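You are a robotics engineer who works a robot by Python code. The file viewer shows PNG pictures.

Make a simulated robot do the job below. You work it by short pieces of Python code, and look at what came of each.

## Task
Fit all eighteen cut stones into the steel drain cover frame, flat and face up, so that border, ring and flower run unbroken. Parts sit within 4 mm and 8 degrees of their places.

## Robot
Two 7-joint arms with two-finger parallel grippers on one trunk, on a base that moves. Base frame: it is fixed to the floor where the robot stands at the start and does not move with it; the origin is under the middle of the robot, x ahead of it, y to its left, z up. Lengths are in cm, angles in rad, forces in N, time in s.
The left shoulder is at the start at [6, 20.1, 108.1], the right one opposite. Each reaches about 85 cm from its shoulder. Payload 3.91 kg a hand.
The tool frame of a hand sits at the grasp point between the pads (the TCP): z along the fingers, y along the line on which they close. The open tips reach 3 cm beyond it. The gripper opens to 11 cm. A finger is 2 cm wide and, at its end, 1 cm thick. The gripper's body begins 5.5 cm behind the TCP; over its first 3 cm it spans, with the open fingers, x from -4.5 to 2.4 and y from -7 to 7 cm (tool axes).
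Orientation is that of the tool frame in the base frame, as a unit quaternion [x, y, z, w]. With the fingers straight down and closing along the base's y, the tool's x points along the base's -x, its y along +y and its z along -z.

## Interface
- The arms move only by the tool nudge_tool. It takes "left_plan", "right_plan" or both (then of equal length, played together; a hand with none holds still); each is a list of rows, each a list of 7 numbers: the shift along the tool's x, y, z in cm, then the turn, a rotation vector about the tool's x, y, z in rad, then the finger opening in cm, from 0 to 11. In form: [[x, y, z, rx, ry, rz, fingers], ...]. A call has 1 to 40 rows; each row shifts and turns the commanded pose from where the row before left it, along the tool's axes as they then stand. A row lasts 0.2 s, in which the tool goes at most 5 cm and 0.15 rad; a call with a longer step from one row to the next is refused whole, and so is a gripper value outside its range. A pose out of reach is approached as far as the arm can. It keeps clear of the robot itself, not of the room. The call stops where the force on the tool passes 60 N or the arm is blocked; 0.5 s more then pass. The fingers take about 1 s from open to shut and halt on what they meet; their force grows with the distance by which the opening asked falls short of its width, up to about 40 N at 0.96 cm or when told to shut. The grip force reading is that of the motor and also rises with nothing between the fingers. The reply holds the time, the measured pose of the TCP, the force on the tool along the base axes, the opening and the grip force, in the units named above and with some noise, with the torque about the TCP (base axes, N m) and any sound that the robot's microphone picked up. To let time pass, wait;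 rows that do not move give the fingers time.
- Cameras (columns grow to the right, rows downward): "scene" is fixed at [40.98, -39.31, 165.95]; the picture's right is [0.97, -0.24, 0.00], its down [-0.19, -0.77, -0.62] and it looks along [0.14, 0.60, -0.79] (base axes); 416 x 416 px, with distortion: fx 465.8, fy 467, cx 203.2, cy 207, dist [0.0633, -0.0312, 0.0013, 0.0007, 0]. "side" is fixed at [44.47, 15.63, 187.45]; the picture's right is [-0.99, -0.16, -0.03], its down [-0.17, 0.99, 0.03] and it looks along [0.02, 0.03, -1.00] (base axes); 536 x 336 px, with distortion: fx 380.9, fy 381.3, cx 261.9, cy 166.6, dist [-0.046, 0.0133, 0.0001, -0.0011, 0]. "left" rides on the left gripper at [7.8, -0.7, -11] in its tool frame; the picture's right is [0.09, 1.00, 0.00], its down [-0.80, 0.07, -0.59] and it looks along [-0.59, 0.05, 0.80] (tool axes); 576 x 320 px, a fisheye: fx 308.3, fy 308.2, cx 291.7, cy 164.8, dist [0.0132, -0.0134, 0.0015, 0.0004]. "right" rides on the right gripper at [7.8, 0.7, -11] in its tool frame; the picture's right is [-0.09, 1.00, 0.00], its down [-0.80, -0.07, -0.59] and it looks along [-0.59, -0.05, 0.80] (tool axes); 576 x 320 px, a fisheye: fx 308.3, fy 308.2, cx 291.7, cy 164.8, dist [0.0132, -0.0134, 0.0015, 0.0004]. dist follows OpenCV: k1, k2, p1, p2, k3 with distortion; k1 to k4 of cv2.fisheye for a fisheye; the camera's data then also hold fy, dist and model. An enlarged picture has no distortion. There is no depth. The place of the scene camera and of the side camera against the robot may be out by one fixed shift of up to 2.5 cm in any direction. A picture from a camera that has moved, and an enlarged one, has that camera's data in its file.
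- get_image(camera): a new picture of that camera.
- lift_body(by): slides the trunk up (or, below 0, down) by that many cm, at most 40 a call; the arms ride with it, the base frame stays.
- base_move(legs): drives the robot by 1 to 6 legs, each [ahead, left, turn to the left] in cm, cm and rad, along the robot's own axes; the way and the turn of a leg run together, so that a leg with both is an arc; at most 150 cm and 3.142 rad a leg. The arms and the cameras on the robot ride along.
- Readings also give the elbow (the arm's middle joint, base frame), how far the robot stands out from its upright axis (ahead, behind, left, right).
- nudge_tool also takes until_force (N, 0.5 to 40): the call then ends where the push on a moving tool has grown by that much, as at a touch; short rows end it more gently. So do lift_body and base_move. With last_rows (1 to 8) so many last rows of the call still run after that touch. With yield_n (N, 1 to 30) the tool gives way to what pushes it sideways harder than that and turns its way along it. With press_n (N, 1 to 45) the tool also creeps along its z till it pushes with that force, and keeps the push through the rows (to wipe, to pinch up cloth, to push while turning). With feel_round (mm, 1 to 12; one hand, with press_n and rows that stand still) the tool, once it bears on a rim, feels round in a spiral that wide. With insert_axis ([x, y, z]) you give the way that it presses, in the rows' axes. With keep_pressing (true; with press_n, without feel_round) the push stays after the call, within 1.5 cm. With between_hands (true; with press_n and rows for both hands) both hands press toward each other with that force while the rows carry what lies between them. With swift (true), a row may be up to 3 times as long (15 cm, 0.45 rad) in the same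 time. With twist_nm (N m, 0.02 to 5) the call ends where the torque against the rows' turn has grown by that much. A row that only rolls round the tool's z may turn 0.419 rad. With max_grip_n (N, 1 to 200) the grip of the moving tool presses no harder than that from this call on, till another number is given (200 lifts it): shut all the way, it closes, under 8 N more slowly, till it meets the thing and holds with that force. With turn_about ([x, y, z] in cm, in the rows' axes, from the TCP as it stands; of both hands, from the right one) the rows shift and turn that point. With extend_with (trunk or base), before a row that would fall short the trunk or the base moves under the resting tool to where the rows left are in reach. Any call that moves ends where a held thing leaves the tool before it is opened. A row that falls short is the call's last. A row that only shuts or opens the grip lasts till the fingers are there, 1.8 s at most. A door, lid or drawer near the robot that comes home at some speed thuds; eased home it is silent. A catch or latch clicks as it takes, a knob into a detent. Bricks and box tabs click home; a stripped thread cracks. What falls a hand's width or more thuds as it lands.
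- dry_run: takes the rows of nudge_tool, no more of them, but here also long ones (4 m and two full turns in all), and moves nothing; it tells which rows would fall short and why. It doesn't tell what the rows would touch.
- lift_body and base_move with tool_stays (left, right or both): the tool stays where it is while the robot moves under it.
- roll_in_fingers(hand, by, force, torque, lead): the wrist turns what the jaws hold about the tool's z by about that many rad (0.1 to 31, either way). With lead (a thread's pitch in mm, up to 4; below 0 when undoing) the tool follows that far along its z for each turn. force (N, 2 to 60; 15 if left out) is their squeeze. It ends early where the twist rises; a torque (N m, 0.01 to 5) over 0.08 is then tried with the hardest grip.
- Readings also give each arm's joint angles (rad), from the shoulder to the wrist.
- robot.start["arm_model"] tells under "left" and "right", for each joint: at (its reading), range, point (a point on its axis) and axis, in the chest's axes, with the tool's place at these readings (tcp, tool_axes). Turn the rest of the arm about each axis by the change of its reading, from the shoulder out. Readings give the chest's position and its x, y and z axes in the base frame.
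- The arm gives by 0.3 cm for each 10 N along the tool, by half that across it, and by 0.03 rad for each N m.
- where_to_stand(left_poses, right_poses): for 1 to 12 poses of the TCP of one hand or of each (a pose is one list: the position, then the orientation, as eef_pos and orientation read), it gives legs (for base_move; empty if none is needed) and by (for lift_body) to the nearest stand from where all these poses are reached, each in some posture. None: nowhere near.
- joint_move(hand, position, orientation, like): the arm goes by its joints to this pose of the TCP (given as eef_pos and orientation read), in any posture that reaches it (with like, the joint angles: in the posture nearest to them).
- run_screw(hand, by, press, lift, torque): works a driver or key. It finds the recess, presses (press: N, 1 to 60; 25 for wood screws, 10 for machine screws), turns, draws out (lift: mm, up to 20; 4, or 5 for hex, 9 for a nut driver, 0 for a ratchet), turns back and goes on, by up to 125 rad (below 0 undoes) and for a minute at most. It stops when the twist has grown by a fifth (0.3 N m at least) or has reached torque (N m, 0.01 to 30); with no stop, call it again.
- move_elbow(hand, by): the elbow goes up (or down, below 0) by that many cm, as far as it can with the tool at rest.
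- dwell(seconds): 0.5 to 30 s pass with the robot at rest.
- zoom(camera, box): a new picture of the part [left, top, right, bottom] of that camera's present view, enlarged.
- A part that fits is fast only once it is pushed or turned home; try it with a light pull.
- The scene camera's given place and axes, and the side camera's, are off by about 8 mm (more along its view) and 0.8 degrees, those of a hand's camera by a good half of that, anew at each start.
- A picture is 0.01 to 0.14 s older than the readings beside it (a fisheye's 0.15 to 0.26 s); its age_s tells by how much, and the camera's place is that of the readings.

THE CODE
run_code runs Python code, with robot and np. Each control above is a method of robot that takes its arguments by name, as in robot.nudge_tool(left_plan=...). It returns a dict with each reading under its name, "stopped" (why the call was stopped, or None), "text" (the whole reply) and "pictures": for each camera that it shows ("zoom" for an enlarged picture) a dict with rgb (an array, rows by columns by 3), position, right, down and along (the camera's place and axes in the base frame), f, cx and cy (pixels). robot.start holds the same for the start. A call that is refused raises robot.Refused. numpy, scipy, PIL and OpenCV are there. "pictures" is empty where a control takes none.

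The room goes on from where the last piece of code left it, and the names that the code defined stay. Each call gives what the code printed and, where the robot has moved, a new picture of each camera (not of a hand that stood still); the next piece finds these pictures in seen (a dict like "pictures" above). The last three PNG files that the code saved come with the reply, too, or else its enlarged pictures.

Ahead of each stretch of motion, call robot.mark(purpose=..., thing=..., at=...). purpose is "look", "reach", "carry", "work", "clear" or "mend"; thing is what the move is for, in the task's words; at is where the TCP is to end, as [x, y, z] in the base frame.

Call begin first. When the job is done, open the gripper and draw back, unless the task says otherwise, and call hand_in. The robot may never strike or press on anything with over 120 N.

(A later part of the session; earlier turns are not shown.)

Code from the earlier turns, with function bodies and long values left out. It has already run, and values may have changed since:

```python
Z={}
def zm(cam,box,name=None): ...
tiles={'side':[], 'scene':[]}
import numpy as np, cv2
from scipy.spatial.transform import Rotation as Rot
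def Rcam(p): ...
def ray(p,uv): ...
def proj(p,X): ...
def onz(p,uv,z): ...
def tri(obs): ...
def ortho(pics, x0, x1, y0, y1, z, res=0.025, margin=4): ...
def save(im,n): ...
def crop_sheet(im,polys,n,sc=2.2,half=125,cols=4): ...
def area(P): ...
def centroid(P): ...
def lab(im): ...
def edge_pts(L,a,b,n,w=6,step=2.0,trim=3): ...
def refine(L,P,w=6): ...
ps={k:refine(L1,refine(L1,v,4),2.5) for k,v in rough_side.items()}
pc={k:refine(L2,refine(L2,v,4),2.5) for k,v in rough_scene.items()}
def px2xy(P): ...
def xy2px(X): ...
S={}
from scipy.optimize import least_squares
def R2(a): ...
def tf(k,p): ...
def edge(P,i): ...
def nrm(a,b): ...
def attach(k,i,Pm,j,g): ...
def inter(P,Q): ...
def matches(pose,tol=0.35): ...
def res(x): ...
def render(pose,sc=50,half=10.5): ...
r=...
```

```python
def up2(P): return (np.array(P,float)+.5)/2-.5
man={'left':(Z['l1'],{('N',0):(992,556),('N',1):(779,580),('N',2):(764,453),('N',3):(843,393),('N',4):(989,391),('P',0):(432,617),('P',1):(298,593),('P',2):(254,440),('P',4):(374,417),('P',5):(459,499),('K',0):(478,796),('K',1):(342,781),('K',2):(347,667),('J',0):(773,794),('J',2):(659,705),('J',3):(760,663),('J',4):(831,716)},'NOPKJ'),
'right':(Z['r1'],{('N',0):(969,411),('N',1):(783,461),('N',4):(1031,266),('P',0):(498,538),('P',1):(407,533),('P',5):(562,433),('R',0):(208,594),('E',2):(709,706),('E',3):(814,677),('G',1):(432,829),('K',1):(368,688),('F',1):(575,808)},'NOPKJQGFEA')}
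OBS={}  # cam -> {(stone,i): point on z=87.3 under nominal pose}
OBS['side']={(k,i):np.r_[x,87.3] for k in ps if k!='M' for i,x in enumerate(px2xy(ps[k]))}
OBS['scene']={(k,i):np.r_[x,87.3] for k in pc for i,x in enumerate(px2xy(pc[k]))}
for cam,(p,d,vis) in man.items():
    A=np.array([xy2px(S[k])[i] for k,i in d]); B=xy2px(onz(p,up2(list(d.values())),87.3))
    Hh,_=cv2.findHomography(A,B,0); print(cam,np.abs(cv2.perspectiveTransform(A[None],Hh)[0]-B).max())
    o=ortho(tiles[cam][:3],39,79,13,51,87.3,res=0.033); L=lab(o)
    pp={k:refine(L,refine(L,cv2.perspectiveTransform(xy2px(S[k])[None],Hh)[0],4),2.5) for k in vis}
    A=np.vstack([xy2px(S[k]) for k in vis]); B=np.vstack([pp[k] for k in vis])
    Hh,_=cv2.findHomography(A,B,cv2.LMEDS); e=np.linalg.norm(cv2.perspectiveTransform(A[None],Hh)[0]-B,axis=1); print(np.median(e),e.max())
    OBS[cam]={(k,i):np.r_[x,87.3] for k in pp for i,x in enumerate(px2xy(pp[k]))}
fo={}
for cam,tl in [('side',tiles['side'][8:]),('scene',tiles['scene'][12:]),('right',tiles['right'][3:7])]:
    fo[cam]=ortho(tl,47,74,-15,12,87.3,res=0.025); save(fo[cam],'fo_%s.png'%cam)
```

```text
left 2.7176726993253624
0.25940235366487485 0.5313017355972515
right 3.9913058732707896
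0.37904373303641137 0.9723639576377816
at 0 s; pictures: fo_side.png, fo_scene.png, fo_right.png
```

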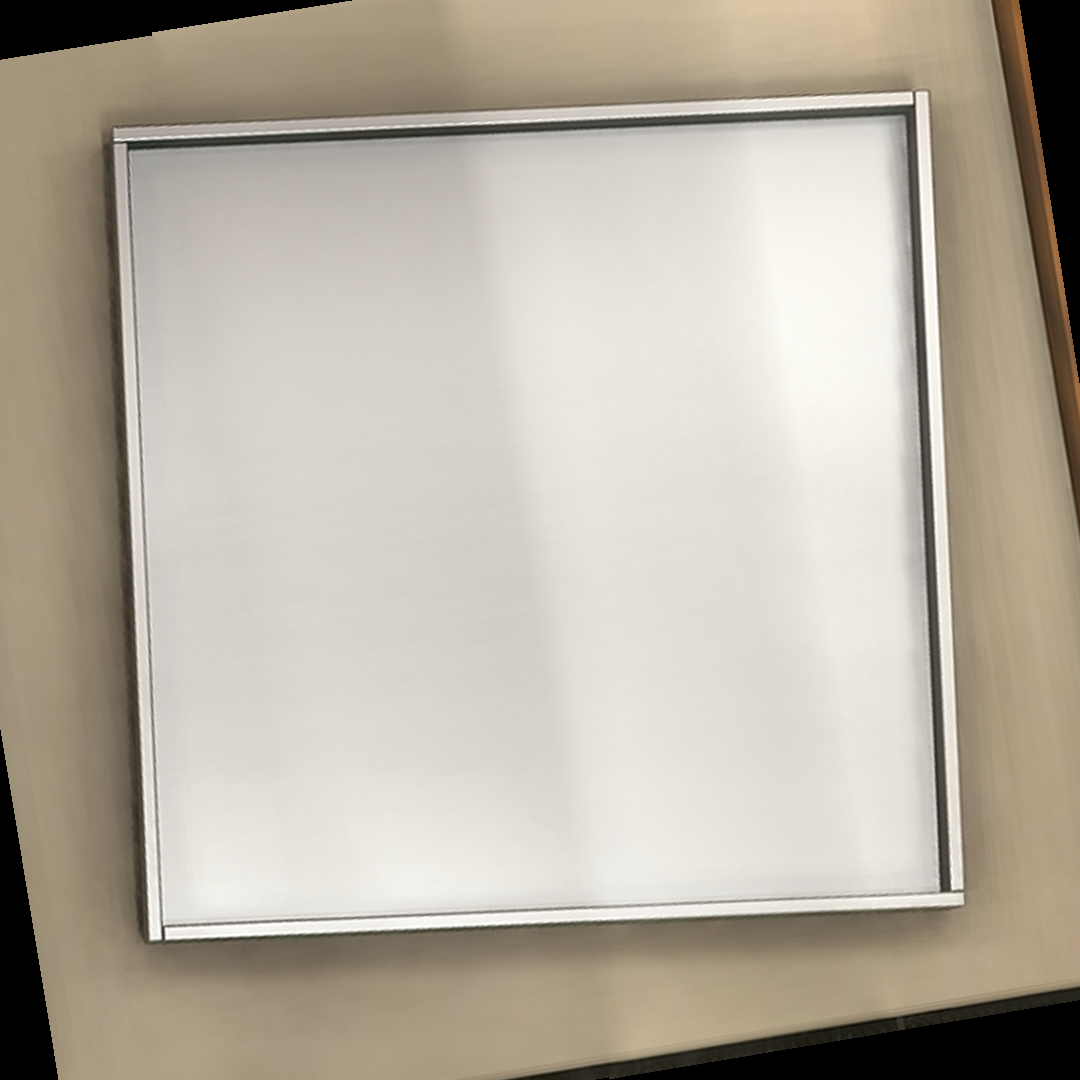

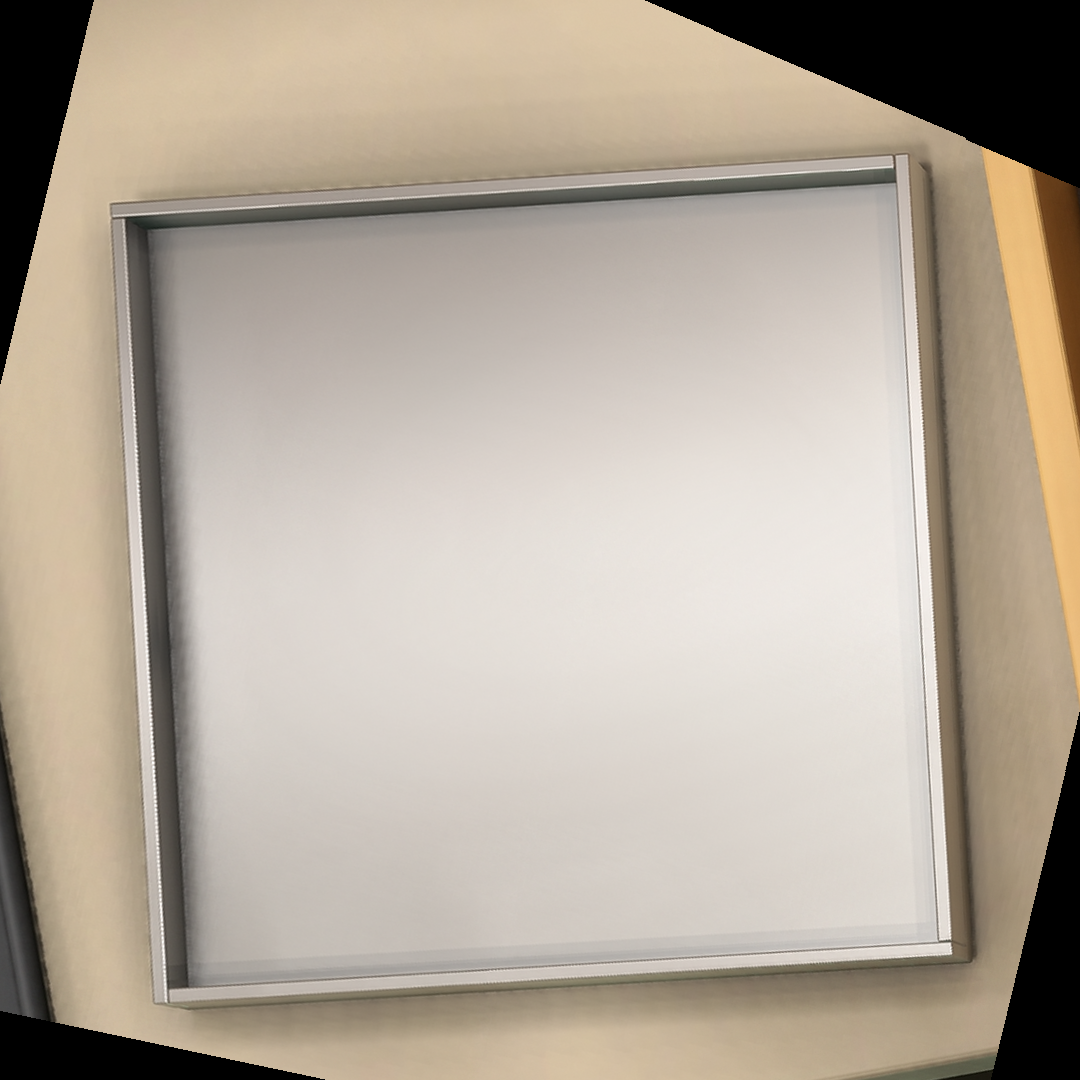

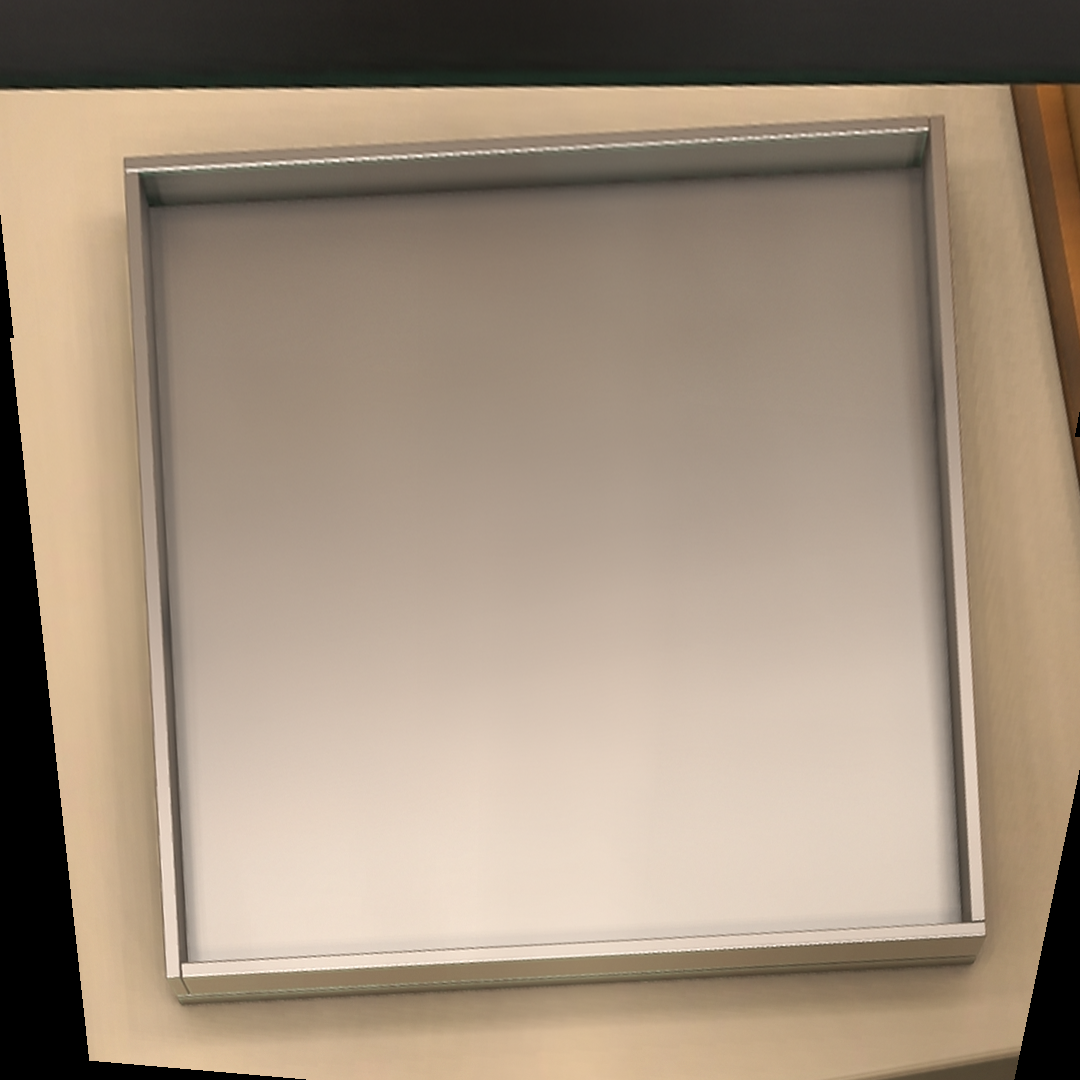

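```python
outer={'side':[(112.5,128),(928.5,90),(964,905),(148.5,941)],'scene':[(110,204),(908.5,153),(952,954),(155,1003)],'right':[(124,158),(943.5,116),(986,934.5),(167,977)]}
inner={'side':[(128,143),(914.5,106),(949.5,891),(162.5,926)],'scene':[(125.5,218.5),(894,168),(937.5,940.5),(168.5,989)],'right':[(139.5,173),(930,131),(971,920),(181,963)]}
rows=[]
for cam in fo:
    row=[]
    for a,b in zip(outer[cam],inner[cam]):
        c=(np.array(a)+b)/2; sc=5; Mx=np.array([[sc,0,175-c[0]*sc],[0,sc,175-c[1]*sc]])
        w=cv2.warpAffine(fo[cam],Mx,(350,350),flags=cv2.INTER_CUBIC)
        for q in (a,b): cv2.circle(w,tuple(np.round(np.array(q)*sc+Mx[:,2]).astype(int)),2,(255,0,0),-1)
        row.append(w)
    rows.append(np.hstack(row))
save(np.vstack(rows),'a.png')
```

```text
at 0 s; pictures: a.png
```

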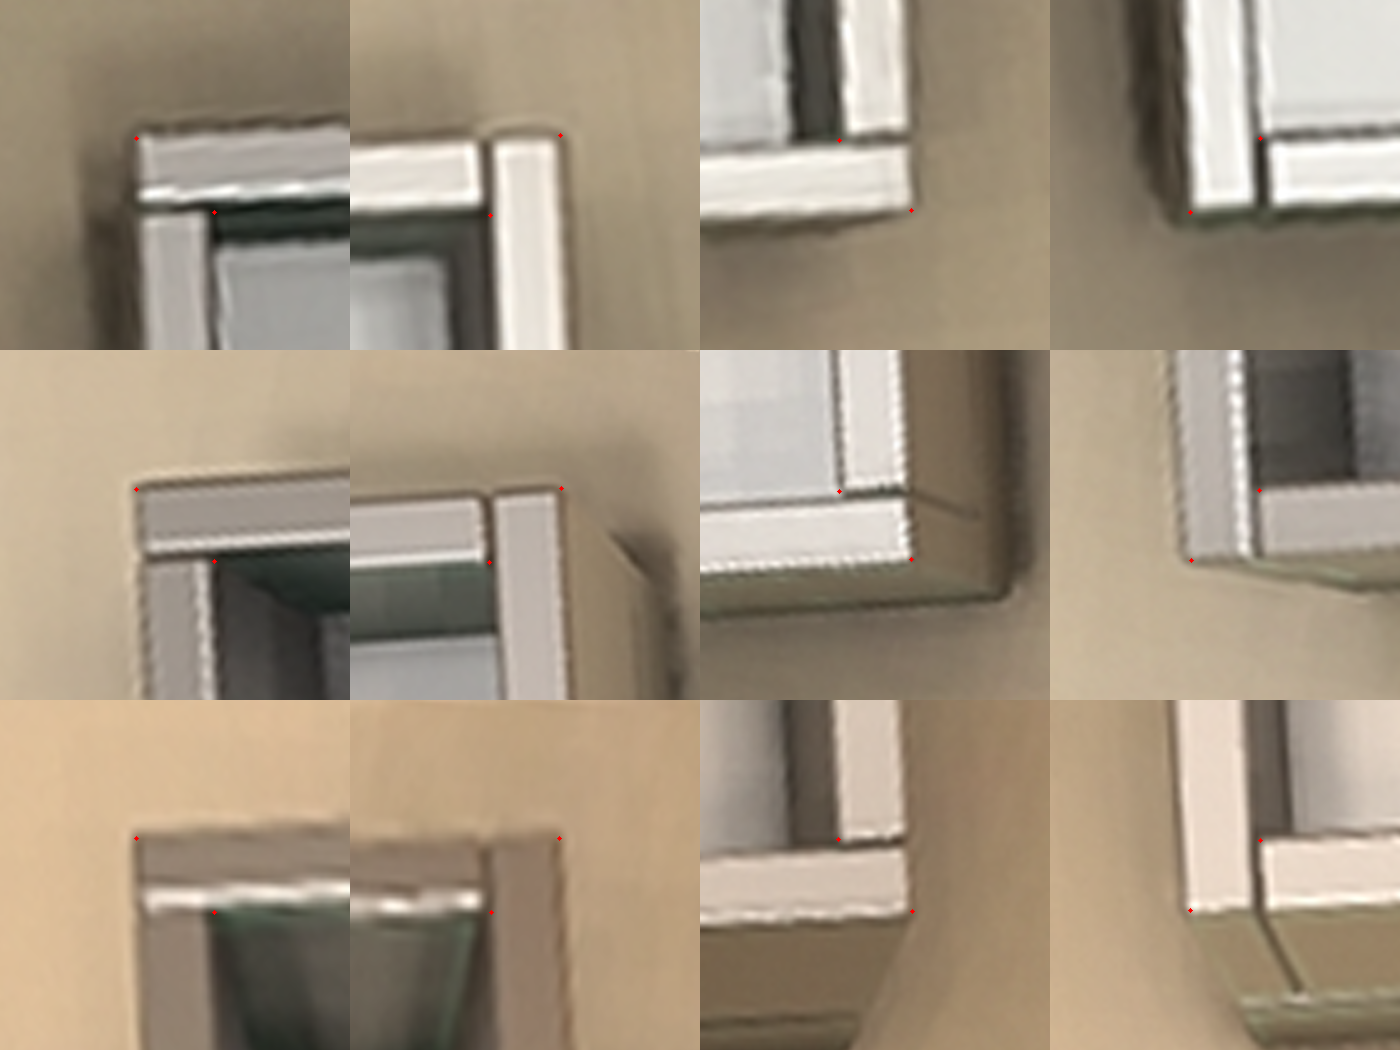

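```python
cams=['side','scene','left','right']
P0={c:robot.start['pictures'][c] for c in cams}
def orthoR(R): u,_,v=np.linalg.svd(R); return u@v
def fpx(P): P=np.array(P,float); return np.c_[74-P[:,1]*.025,12-P[:,0]*.025,np.full(len(P),87.3)]
keys=sorted({k for c in OBS for k in OBS[c]}); kidx={k:i for i,k in enumerate(keys)}
SQ=np.array([[1,1],[1,-1],[-1,-1],[-1,1.]])
rays={c:(np.array([kidx[k] for k in OBS[c]]),np.array(list(OBS[c].values()))-P0[c]['position']) for c in cams}
frays={c:np.vstack([fpx(outer[c]),fpx(inner[c])])-P0[c]['position'] for c in outer}
def unpack(x): return x[:24].reshape(4,6),x[24:27],x[27],x[28:34],x[34:].reshape(-1,2)
def hit(c,cp,d,z):
    o=P0[c]['position']+cp[:3]; d=Rot.from_rotvec(cp[3:]).apply(d); return (o+d*((z-o[2])/d[:,2])[:,None])[:,:2]
def resb(x):
    cp,sh,zs,fr,V=unpack(x); r=[]
    for i,c in enumerate(cams):
        idx,d=rays[c]; r.append((hit(c,cp[i],d,zs)-V[idx]).ravel()/0.012)
        if c in frays:
            F=np.vstack([SQ*fr[4],SQ*fr[5]])@R2(fr[2]).T+fr[:2]
            r.append((hit(c,cp[i],frays[c],fr[3])-F).ravel()/0.02)
        if i<2: r+= [(cp[i,:3]-sh)/0.6, cp[i,3:]/0.009]
        else: r+= [cp[i,:3]/0.3, cp[i,3:]/0.005]
    r.append(sh/1.2); return np.concatenate(r)
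x0=np.r_[np.zeros(27),87.3,60,-1,0.045,87.2,10.2,9.85,np.array([S[k][i] for k,i in keys]).ravel()]
s=least_squares(resb,x0,loss='soft_l1'); cp,sh,zs,fr,V=unpack(s.x)
cov=np.linalg.inv(s.jac.T@s.jac); sd=np.sqrt(np.diag(cov))
np.set_printoptions(precision=3)
print(cp,sh,zs,fr,np.median(np.abs(s.fun)),sd[27:36])
CP={c:cp[i] for i,c in enumerate(cams)}
def corr(p,c):
    q=dict(p); R=Rot.from_rotvec(CP[c][3:]); q['position']=p['position']+CP[c][:3]
    for a in ('right','down','along'): q[a]=R.apply(p[a])
    return q
SW={k:np.array([V[kidx[k,i]] for i in range(len(S[k]))]) for k in S}
print('scale',np.sqrt(sum(area(P) for P in SW.values())/sum(area(P) for P in S.values())))
def zof(p,uv,xy):
    d=ray(p,uv)[0]; t=((xy-p['position'][:2])@d[:2])/(d[:2]@d[:2]); return p['position'][2]+t*d[2]
# rim depth
FI=SQ*fr[5]@R2(fr[2]).T+fr[:2]; FO=SQ*fr[4]@R2(fr[2]).T+fr[:2]
def zof2(c,pt,xy):
    o=P0[c]['position']+CP[c][:3]; d=Rot.from_rotvec(CP[c][3:]).apply(pt-P0[c]['position']); t=((xy-o[:2])@d[:2])/(d[:2]@d[:2]); return o[2]+t*d[2]
print('floor',zof2('scene',fpx([(148,230)])[0],FI[0]),zof2('right',fpx([(150,208)])[0],FI[0]),zof2('right',fpx([(921,168)])[0],FI[1]))
print('table',zof2('scene',fpx([(971.5,961.5)])[0],FO[2]),zof2('right',fpx([(182,1004)])[0],FO[3]))
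for k,i,uv in [('I',3,(1086,511)),('H',2,(861,512)),('J',2,(443,828)),('G',3,(615,597)),('A',4,(246,415)),('R',2,(1103,896))]:
    print('mat',zof2('scene',np.r_[px2xy([uv])[0],87.3],SW[k][i]))
```

```text
[[-0.949 -1.044  0.008  0.009  0.002  0.006]
 [-0.727 -1.25   0.525  0.01  -0.007 -0.009]
 [ 0.026 -0.293  0.249  0.003 -0.012  0.002]
 [ 0.014  0.513 -0.283 -0.     0.001 -0.002]] [-0.754 -1.043  0.23 ] 87.58987675066125 [59.998 -1.45   0.051 87.356 10.158  9.795] 0.27831285401920997 [0.538 0.423 0.517 0.003 0.541 0.113 0.109 0.512 0.524]
scale 0.9991108604434771
floor 86.44560629573276 86.42663156223995 86.41577813002039
table 86.01209519067537 85.98410906951833
mat 86.50733671689409
mat 86.50856708177798
mat 86.47725087960292
mat 86.48954222501821
mat 86.46314554757863
mat 86.55177040973413
at 0 s; pictures: none, as the robot has not moved
```

```python
def plane(p,uv1,uv2):
    d=ray(p,[uv1,uv2]); n=np.cross(*d); n/=np.linalg.norm(n); return n,n@p['position']
sh1,sh2,sh3,w1=[corr(Z[n],c) for n,c in [('sh1','scene'),('sh2','scene'),('sh3','side'),('w1','scene')]]
rt=corr(tiles['right'][7],'right')
# counter direction from the near edge and left edge in side view
e=onz(sh3,up2([(974,10),(973,441),(580,441)]),85.8); print(e)
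ang=np.arctan2(*(e[1]-e[0])[1::-1])-np.pi/2; print(np.degrees(ang), np.degrees(np.arctan2(*(e[2]-e[1])[1::-1])))
U=np.array([np.cos(ang),np.sin(ang),0]); Vv=np.array([-np.sin(ang),np.cos(ang),0]); UV=np.array([U,Vv,[0,0,1]])
print('counter front u, left v',e@UV.T)
def line2(p,uv):
    o=UV@p['position']; d=UV@ray(p,uv)[0]; return o,d
def isect(*obs):
    A=[];b=[]
    for p,uv in obs:
        o,d=line2(p,uv); n=np.array([d[2],-d[0]]); n/=np.linalg.norm(n); A.append(n); b.append(n@o[[0,2]])
    x=np.linalg.lstsq(np.array(A),np.array(b),rcond=None)[0]; return x,np.array(A)@x-b
print('shelf front bottom',isect((sh3,up2((568,300))),(sh1,up2((330,235))),(rt,(500,403))))
print('shelf lip top front',isect((sh3,up2((553,300))),(sh1,up2((345,188))),(rt,(500,498))))
print('lamp',isect((sh1,up2((600,580))),(rt,(500,397))), isect((w1,up2((250,500))),(rt,(500,397))))
r1=corr(Z['r1'],'right')
c=tri([(sh1,up2((494,457))),(r1,up2((703,986)))]); print('corner',UV@c[0],c[1])
print('wall line pts',[UV@onz(sh1,up2(q),86.0)[0] for q in [(494,457),(0,596)]])
print('shelf end at wall',UV@tri([(sh3,up2((570,632))),(sh1,up2((147,5)))])[0])
print('floor wall',UV@onz(corr(Z['w2'],'side'),up2((300,177)),0)[0],UV@onz(corr(Z['w2'],'side'),up2((900,183)),0)[0])
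print('back edge',UV@onz(sh2,up2((700,262)),86)[0])
for k in SW: print(k,(UV@np.r_[centroid(SW[k]),87.59]))
print(np.c_[FO,[87.3]*4]@UV.T)
z=zm('side',[140,0,290,60],'d1'); save(cv2.resize(z['rgb'],None,fx=2,fy=2),'a.png')
z=zm('right',[490,285,576,320],'d2'); save(cv2.resize(z['rgb'],None,fx=2,fy=2),'b.png')
```

```text
[[43.286 14.593 85.8  ]
 [37.639 47.443 85.8  ]
 [67.786 52.928 85.8  ]]
9.754122004836903 10.31302202991197
counter front u, left v [[45.133  7.049 85.8  ]
 [45.133 40.38  85.8  ]
 [75.773 40.679 85.8  ]]
shelf front bottom (array([ 66.733, 117.606]), array([ 0.099, -0.129,  0.046]))
shelf lip top front (array([ 66.827, 120.042]), array([ 0.038, -0.049,  0.018]))
lamp (array([ 66.25 , 117.619]), array([0., 0.])) (array([ 66.214, 117.629]), array([0., 0.]))
corner [87.867 40.703 85.601] [np.float64(0.12277470097683423), np.float64(0.12277470097681546)]
wall line pts [array([87.544, 40.091, 86.   ]), array([57.015, 40.332, 86.   ])]
shelf end at wall [ 66.964  40.711 117.307]
floor wall [ 4.87  41.667  0.   ] [-66.837  41.959   0.   ]
back edge [ 87.382 -13.662  86.   ]
A [74.987 34.663 87.59 ]
B [76.388 26.835 87.59 ]
C [74.893 20.96  87.59 ]
D [74.941 12.237 87.59 ]
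E [66.933 35.23  87.59 ]
F [67.52  29.862 87.59 ]
G [67.174 23.685 87.59 ]
H [67.681 14.984 87.59 ]
I [66.787  7.017 87.59 ]
J [59.673 30.947 87.59 ]
K [58.788 21.267 87.59 ]
L [59.135 14.298 87.59 ]
M [58.838  7.168 87.59 ]
N [51.192 35.082 87.59 ]
O [51.398 28.431 87.59 ]
P [50.988 20.898 87.59 ]
Q [52.396 14.63  87.59 ]
R [52.627  9.059 87.59 ]
[[ 70.184  -2.72   87.3  ]
 [ 67.758 -22.892  87.3  ]
 [ 47.586 -20.467  87.3  ]
 [ 50.012  -0.295  87.3  ]]
at 0 s; pictures: a.png, d2.png, b.png
```

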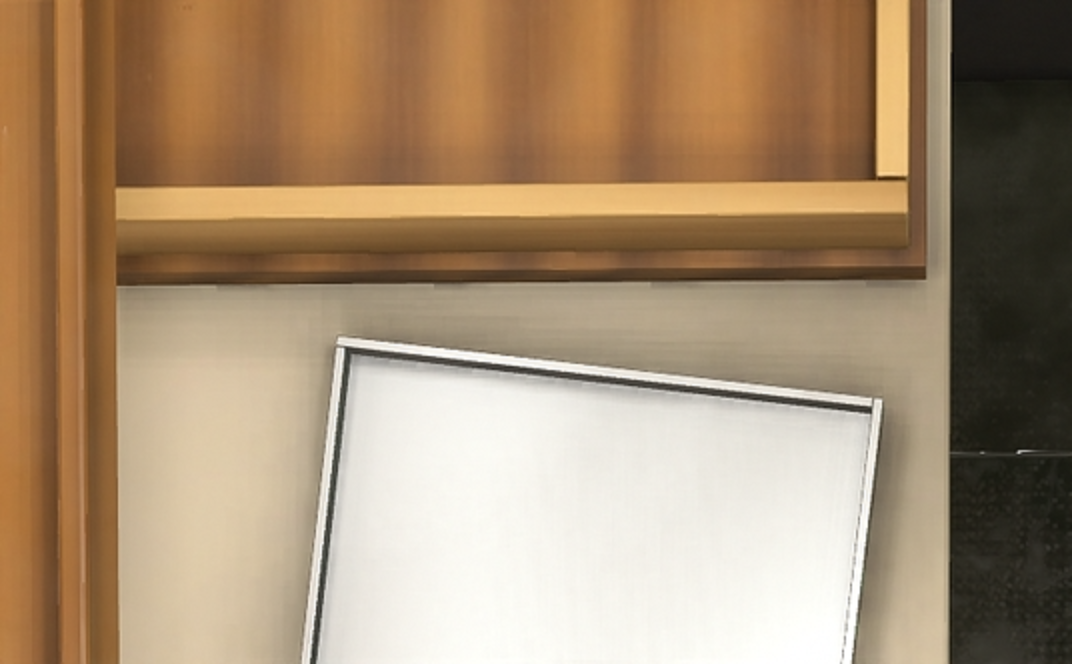

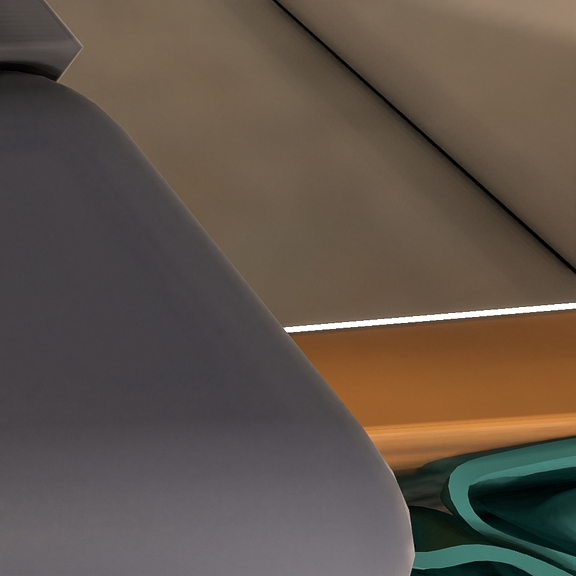

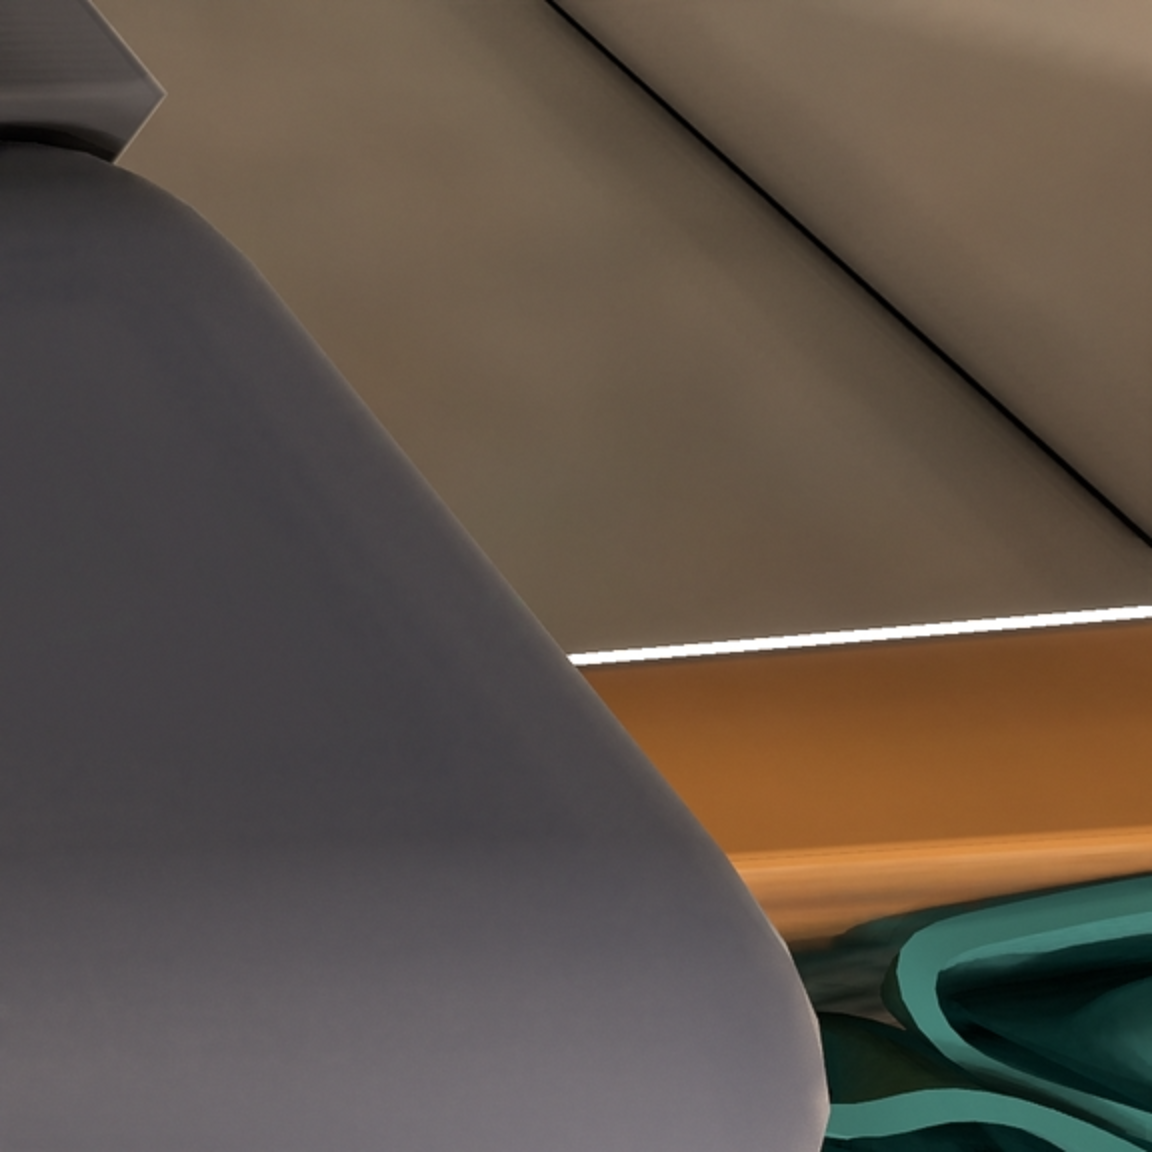

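```python
AM=robot.start['arm_model']
def fk(side,q):
    m=AM[side]; R=np.eye(3); t=np.zeros(3); pts=[]; axs=[]; Ts=[]
    for i in range(7):
        a=np.array(m['axis'][i],float); a/=np.linalg.norm(a); p=np.array(m['point'][i],float)
        pts.append(R@p+t); axs.append(R@a)
        Ri=Rot.from_rotvec(a*(q[i]-m['at'][i])).as_matrix(); t=R@(p-Ri@p)+t; R=R@Ri; Ts.append((R,t))
    return R@np.array(m['tcp'])+t, R@orthoR(np.array(m['tool_axes']).T), np.array(pts), np.array(axs)
ch0=np.array(robot.start['chest position'])
def circ(c,a,r,n=40):
    u=np.cross(a,[0.3,0.5,0.8]); u/=np.linalg.norm(u); v=np.cross(a,u); t=np.linspace(0,2*np.pi,n)[:,None]
    return c+r*(np.cos(t)*u+np.sin(t)*v)
def draw(im,p,X,col,sc=2):
    uv=(proj(p,X)+.5)*sc-.5; cv2.polylines(im,[np.round(uv*8).astype(np.int32)],False,col,1,cv2.LINE_AA,3)
def box(lo,hi):
    c=np.array([[x,y,z] for x in (lo[0],hi[0]) for y in (lo[1],hi[1]) for z in (lo[2],hi[2])])
    return c[[0,1,3,2,0,4,5,1,5,7,3,7,6,2,6,4]]
for nm,cam,side in [('g1','scene','right'),('w2','side','left'),('w3','side','right')]:
    p=corr(Z[nm],cam); im=cv2.resize(p['rgb'],None,fx=2,fy=2,interpolation=cv2.INTER_CUBIC)
    tcp,R,pts,axs=fk(side,AM[side]['at']); off=np.array(robot.start[side+'_eef_pos'])-tcp; pts=pts+off; tcp=tcp+off
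    for s_ in (-4.5,0,4.5): draw(im,p,circ(pts[5]+axs[5]*s_,axs[5],4),(255,0,0))
    for s_ in (5,12,20): draw(im,p,circ(pts[5]+axs[4]*s_,axs[4],5),(0,255,0))
    draw(im,p,circ(tcp-R[:,2]*13.5,R[:,2],4.5),(0,255,255))
    draw(im,p,box([-2.4,-5.5,-12],[2.4,5.5,-5.5])@R.T+tcp,(255,255,0))
    draw(im,p,box([-4.5,-2,-12],[-2.4,2,-7])@R.T+tcp,(255,0,255))
    for sg in (1,-1): draw(im,p,box([-1,sg*5.5,-5],[1,sg*6.5,3])@R.T+tcp,(255,128,0))
    save(im,'o_'+nm+'.png')
r=robot.dry_run(left_plan=[[-20,0,15,0,0,0,8]]); print(r)
```

```text
{'stopped': None, 'text': 'every row is in reach', 'every row is in reach': '', 'pictures': {}}
at 0 s; pictures: scene, side, o_g1.png, o_w2.png, o_w3.png
```

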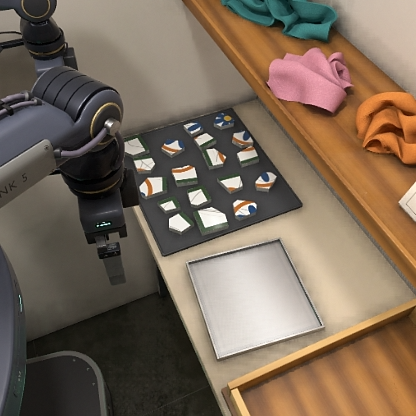

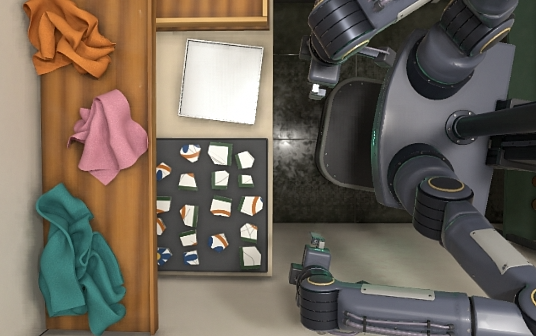

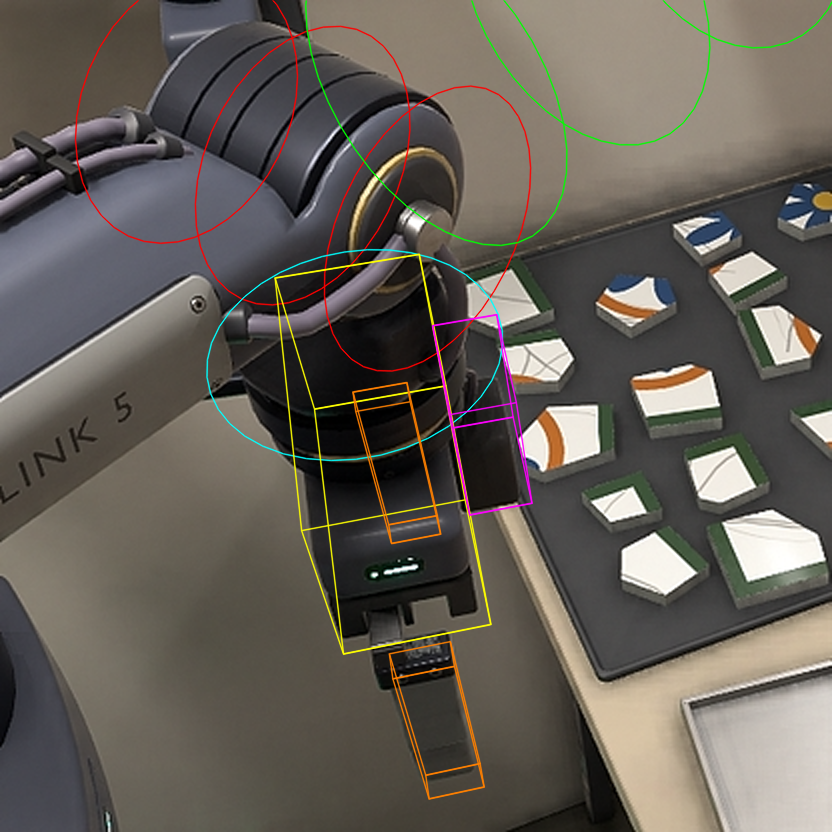

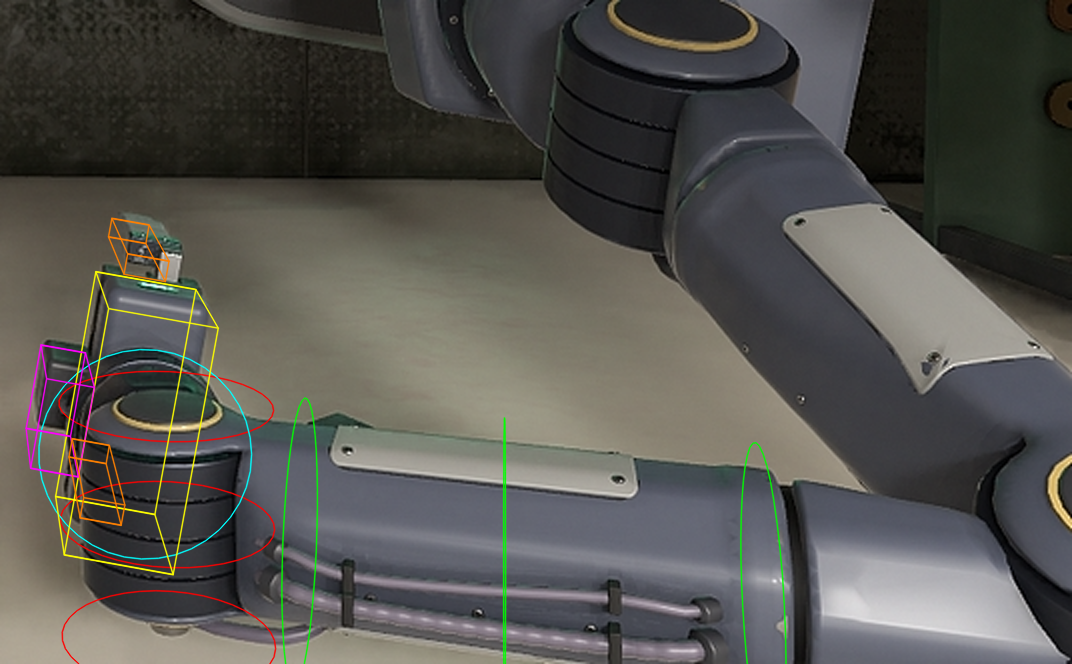

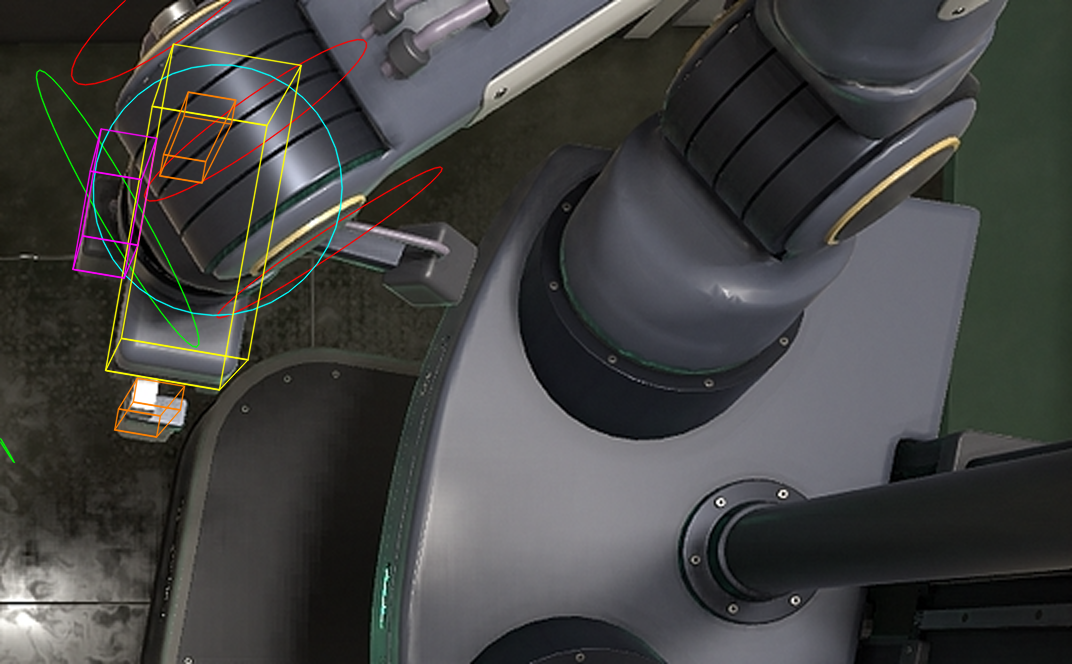

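```python
fa=zm('left',[120,85,220,185],'fa'); fb=zm('left',[365,100,465,200],'fb')
save(cv2.resize(np.hstack([fa['rgb'],fb['rgb']]),None,fx=1.5,fy=1.5,interpolation=cv2.INTER_CUBIC),'a.png')
z=zm('scene',[85,225,150,295],'fc'); save(cv2.resize(z['rgb'],None,fx=2,fy=2,interpolation=cv2.INTER_CUBIC),'b.png')
print(fa['f'],fa['cx'],fa['cy'],fb['f'],fb['cx'],fb['cy'])
sd_=corr(P0['side'],'side')
for z_ in (15,25,35): print(z_,UV@onz(sd_,[(316,150)],z_)[0], onz(sd_,[(316,150),(330,185),(335,80)],z_))
print('chest',onz(sd_,[(372,150)],90))
```

```text
1440.5 916.9 448.4 1453.5 -352.2 368.0
15 [25.429  5.92  15.   ] [[ 24.058  10.142  15.   ]
 [ 15.033  24.629  15.   ]
 [ 21.113 -22.239  15.   ]]
25 [26.585  5.983 25.   ] [[ 25.187  10.4    25.   ]
 [ 16.685  24.047  25.   ]
 [ 22.412 -20.104  25.   ]]
35 [27.74   6.045 35.   ] [[ 26.315  10.658  35.   ]
 [ 18.337  23.465  35.   ]
 [ 23.712 -17.968  35.   ]]
chest [[18.453  9.627 90.   ]]
at 0 s; pictures: a.png, fc.png, b.png
```

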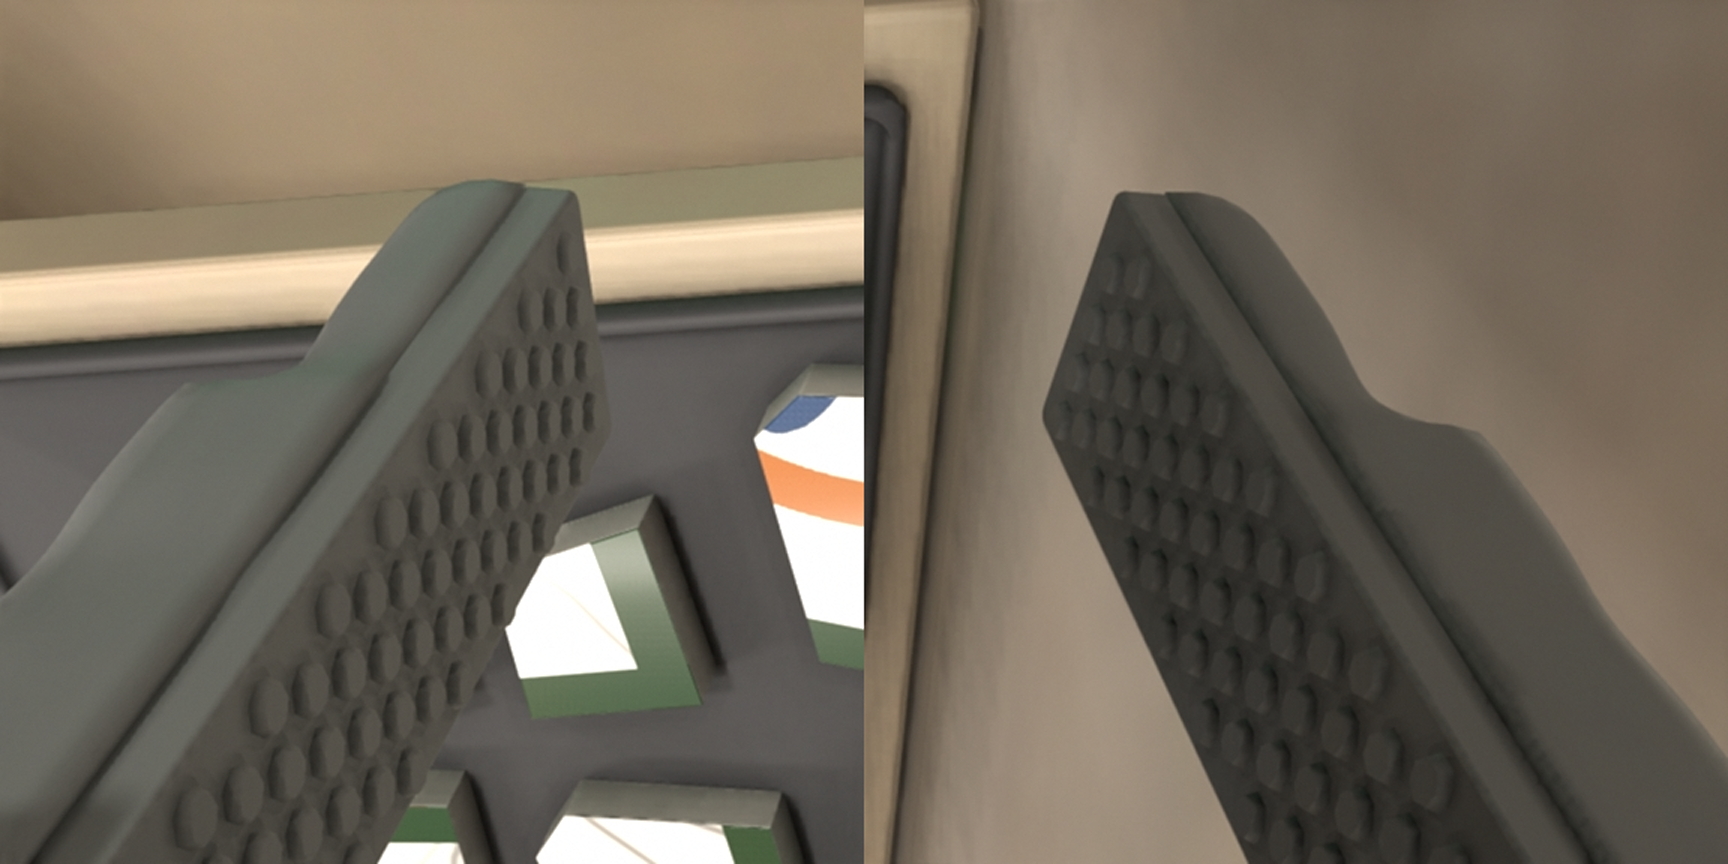

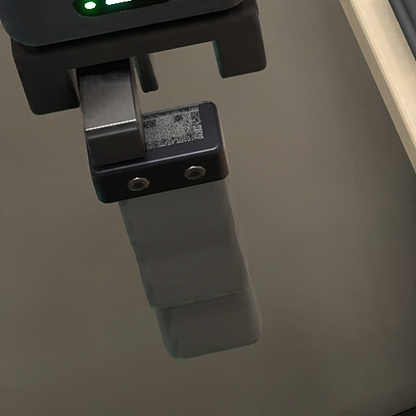

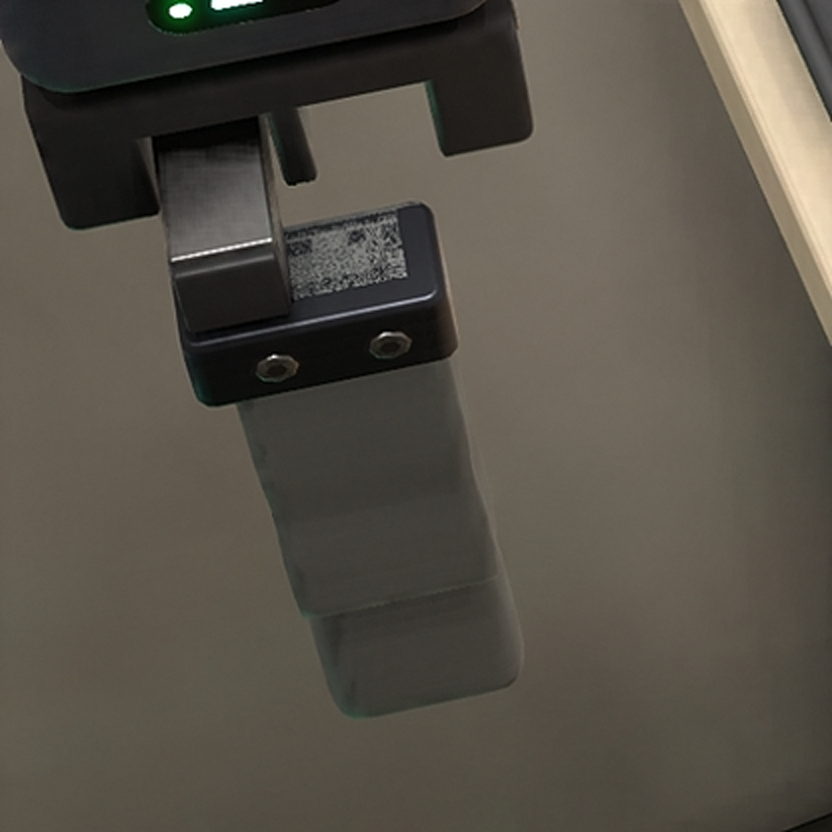

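```python
Rt0=Rot.from_quat(robot.start['left_orientation']).as_matrix()
Rc=orthoR(Rcam(P0['left'])); print(Rt0.T@Rc)
XR0=orthoR(np.diag([-1,1,-1.])@Rc); Xt0=np.array([7.8,-0.7,-11.])
def up(P,s): return (np.array(P,float)+.5)/s-.5
def camdir(p,uv): return ray(p,uv)@orthoR(Rcam(p))
tipd=np.vstack([camdir(fa,up([(574,191),(611,432)],1.5)),camdir(fb,up([(254,193),(177,418)],1.5))])
for d,y in zip(tipd,[-5.5,-5.5,5.5,5.5]):
    dt=XR0@d; print(Xt0+dt*(y-Xt0[1])/dt[1])
# rigid fit of pad-corner rectangle
def rf(x):
    Pt=np.array([[x[6],-5.5,3],[-x[6],-5.5,3],[x[6],5.5,3],[-x[6],5.5,3]])
    R=Rot.from_rotvec(x[3:6]).as_matrix()@XR0; c=(Pt-Xt0-x[:3])@R; c/=np.linalg.norm(c,axis=1)[:,None]
    return np.r_[(c-tipd).ravel()/0.001,x[:3]/0.3,x[3:6]/0.005,(x[6]-1)/0.05]
s=least_squares(rf,np.r_[np.zeros(6),1]); print(s.x,s.fun)
```

```text
[[ 0.088 -0.801 -0.593]
 [ 0.996  0.072  0.05 ]
 [ 0.002 -0.595  0.804]]
[ 1.428 -5.5    2.411]
[-0.448 -5.5    2.472]
[1.102 5.5   3.15 ]
[-0.849  5.5    3.184]
[-0.262  0.131  0.174 -0.002 -0.002  0.002  0.951] [ 0.527 -0.107  0.171 -0.432  0.015 -0.151 -0.396 -0.252  0.1    0.311  0.387 -0.077 -0.873  0.435  0.579 -0.306 -0.371  0.335 -0.984]
at 0 s; pictures: none, as the robot has not moved
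```

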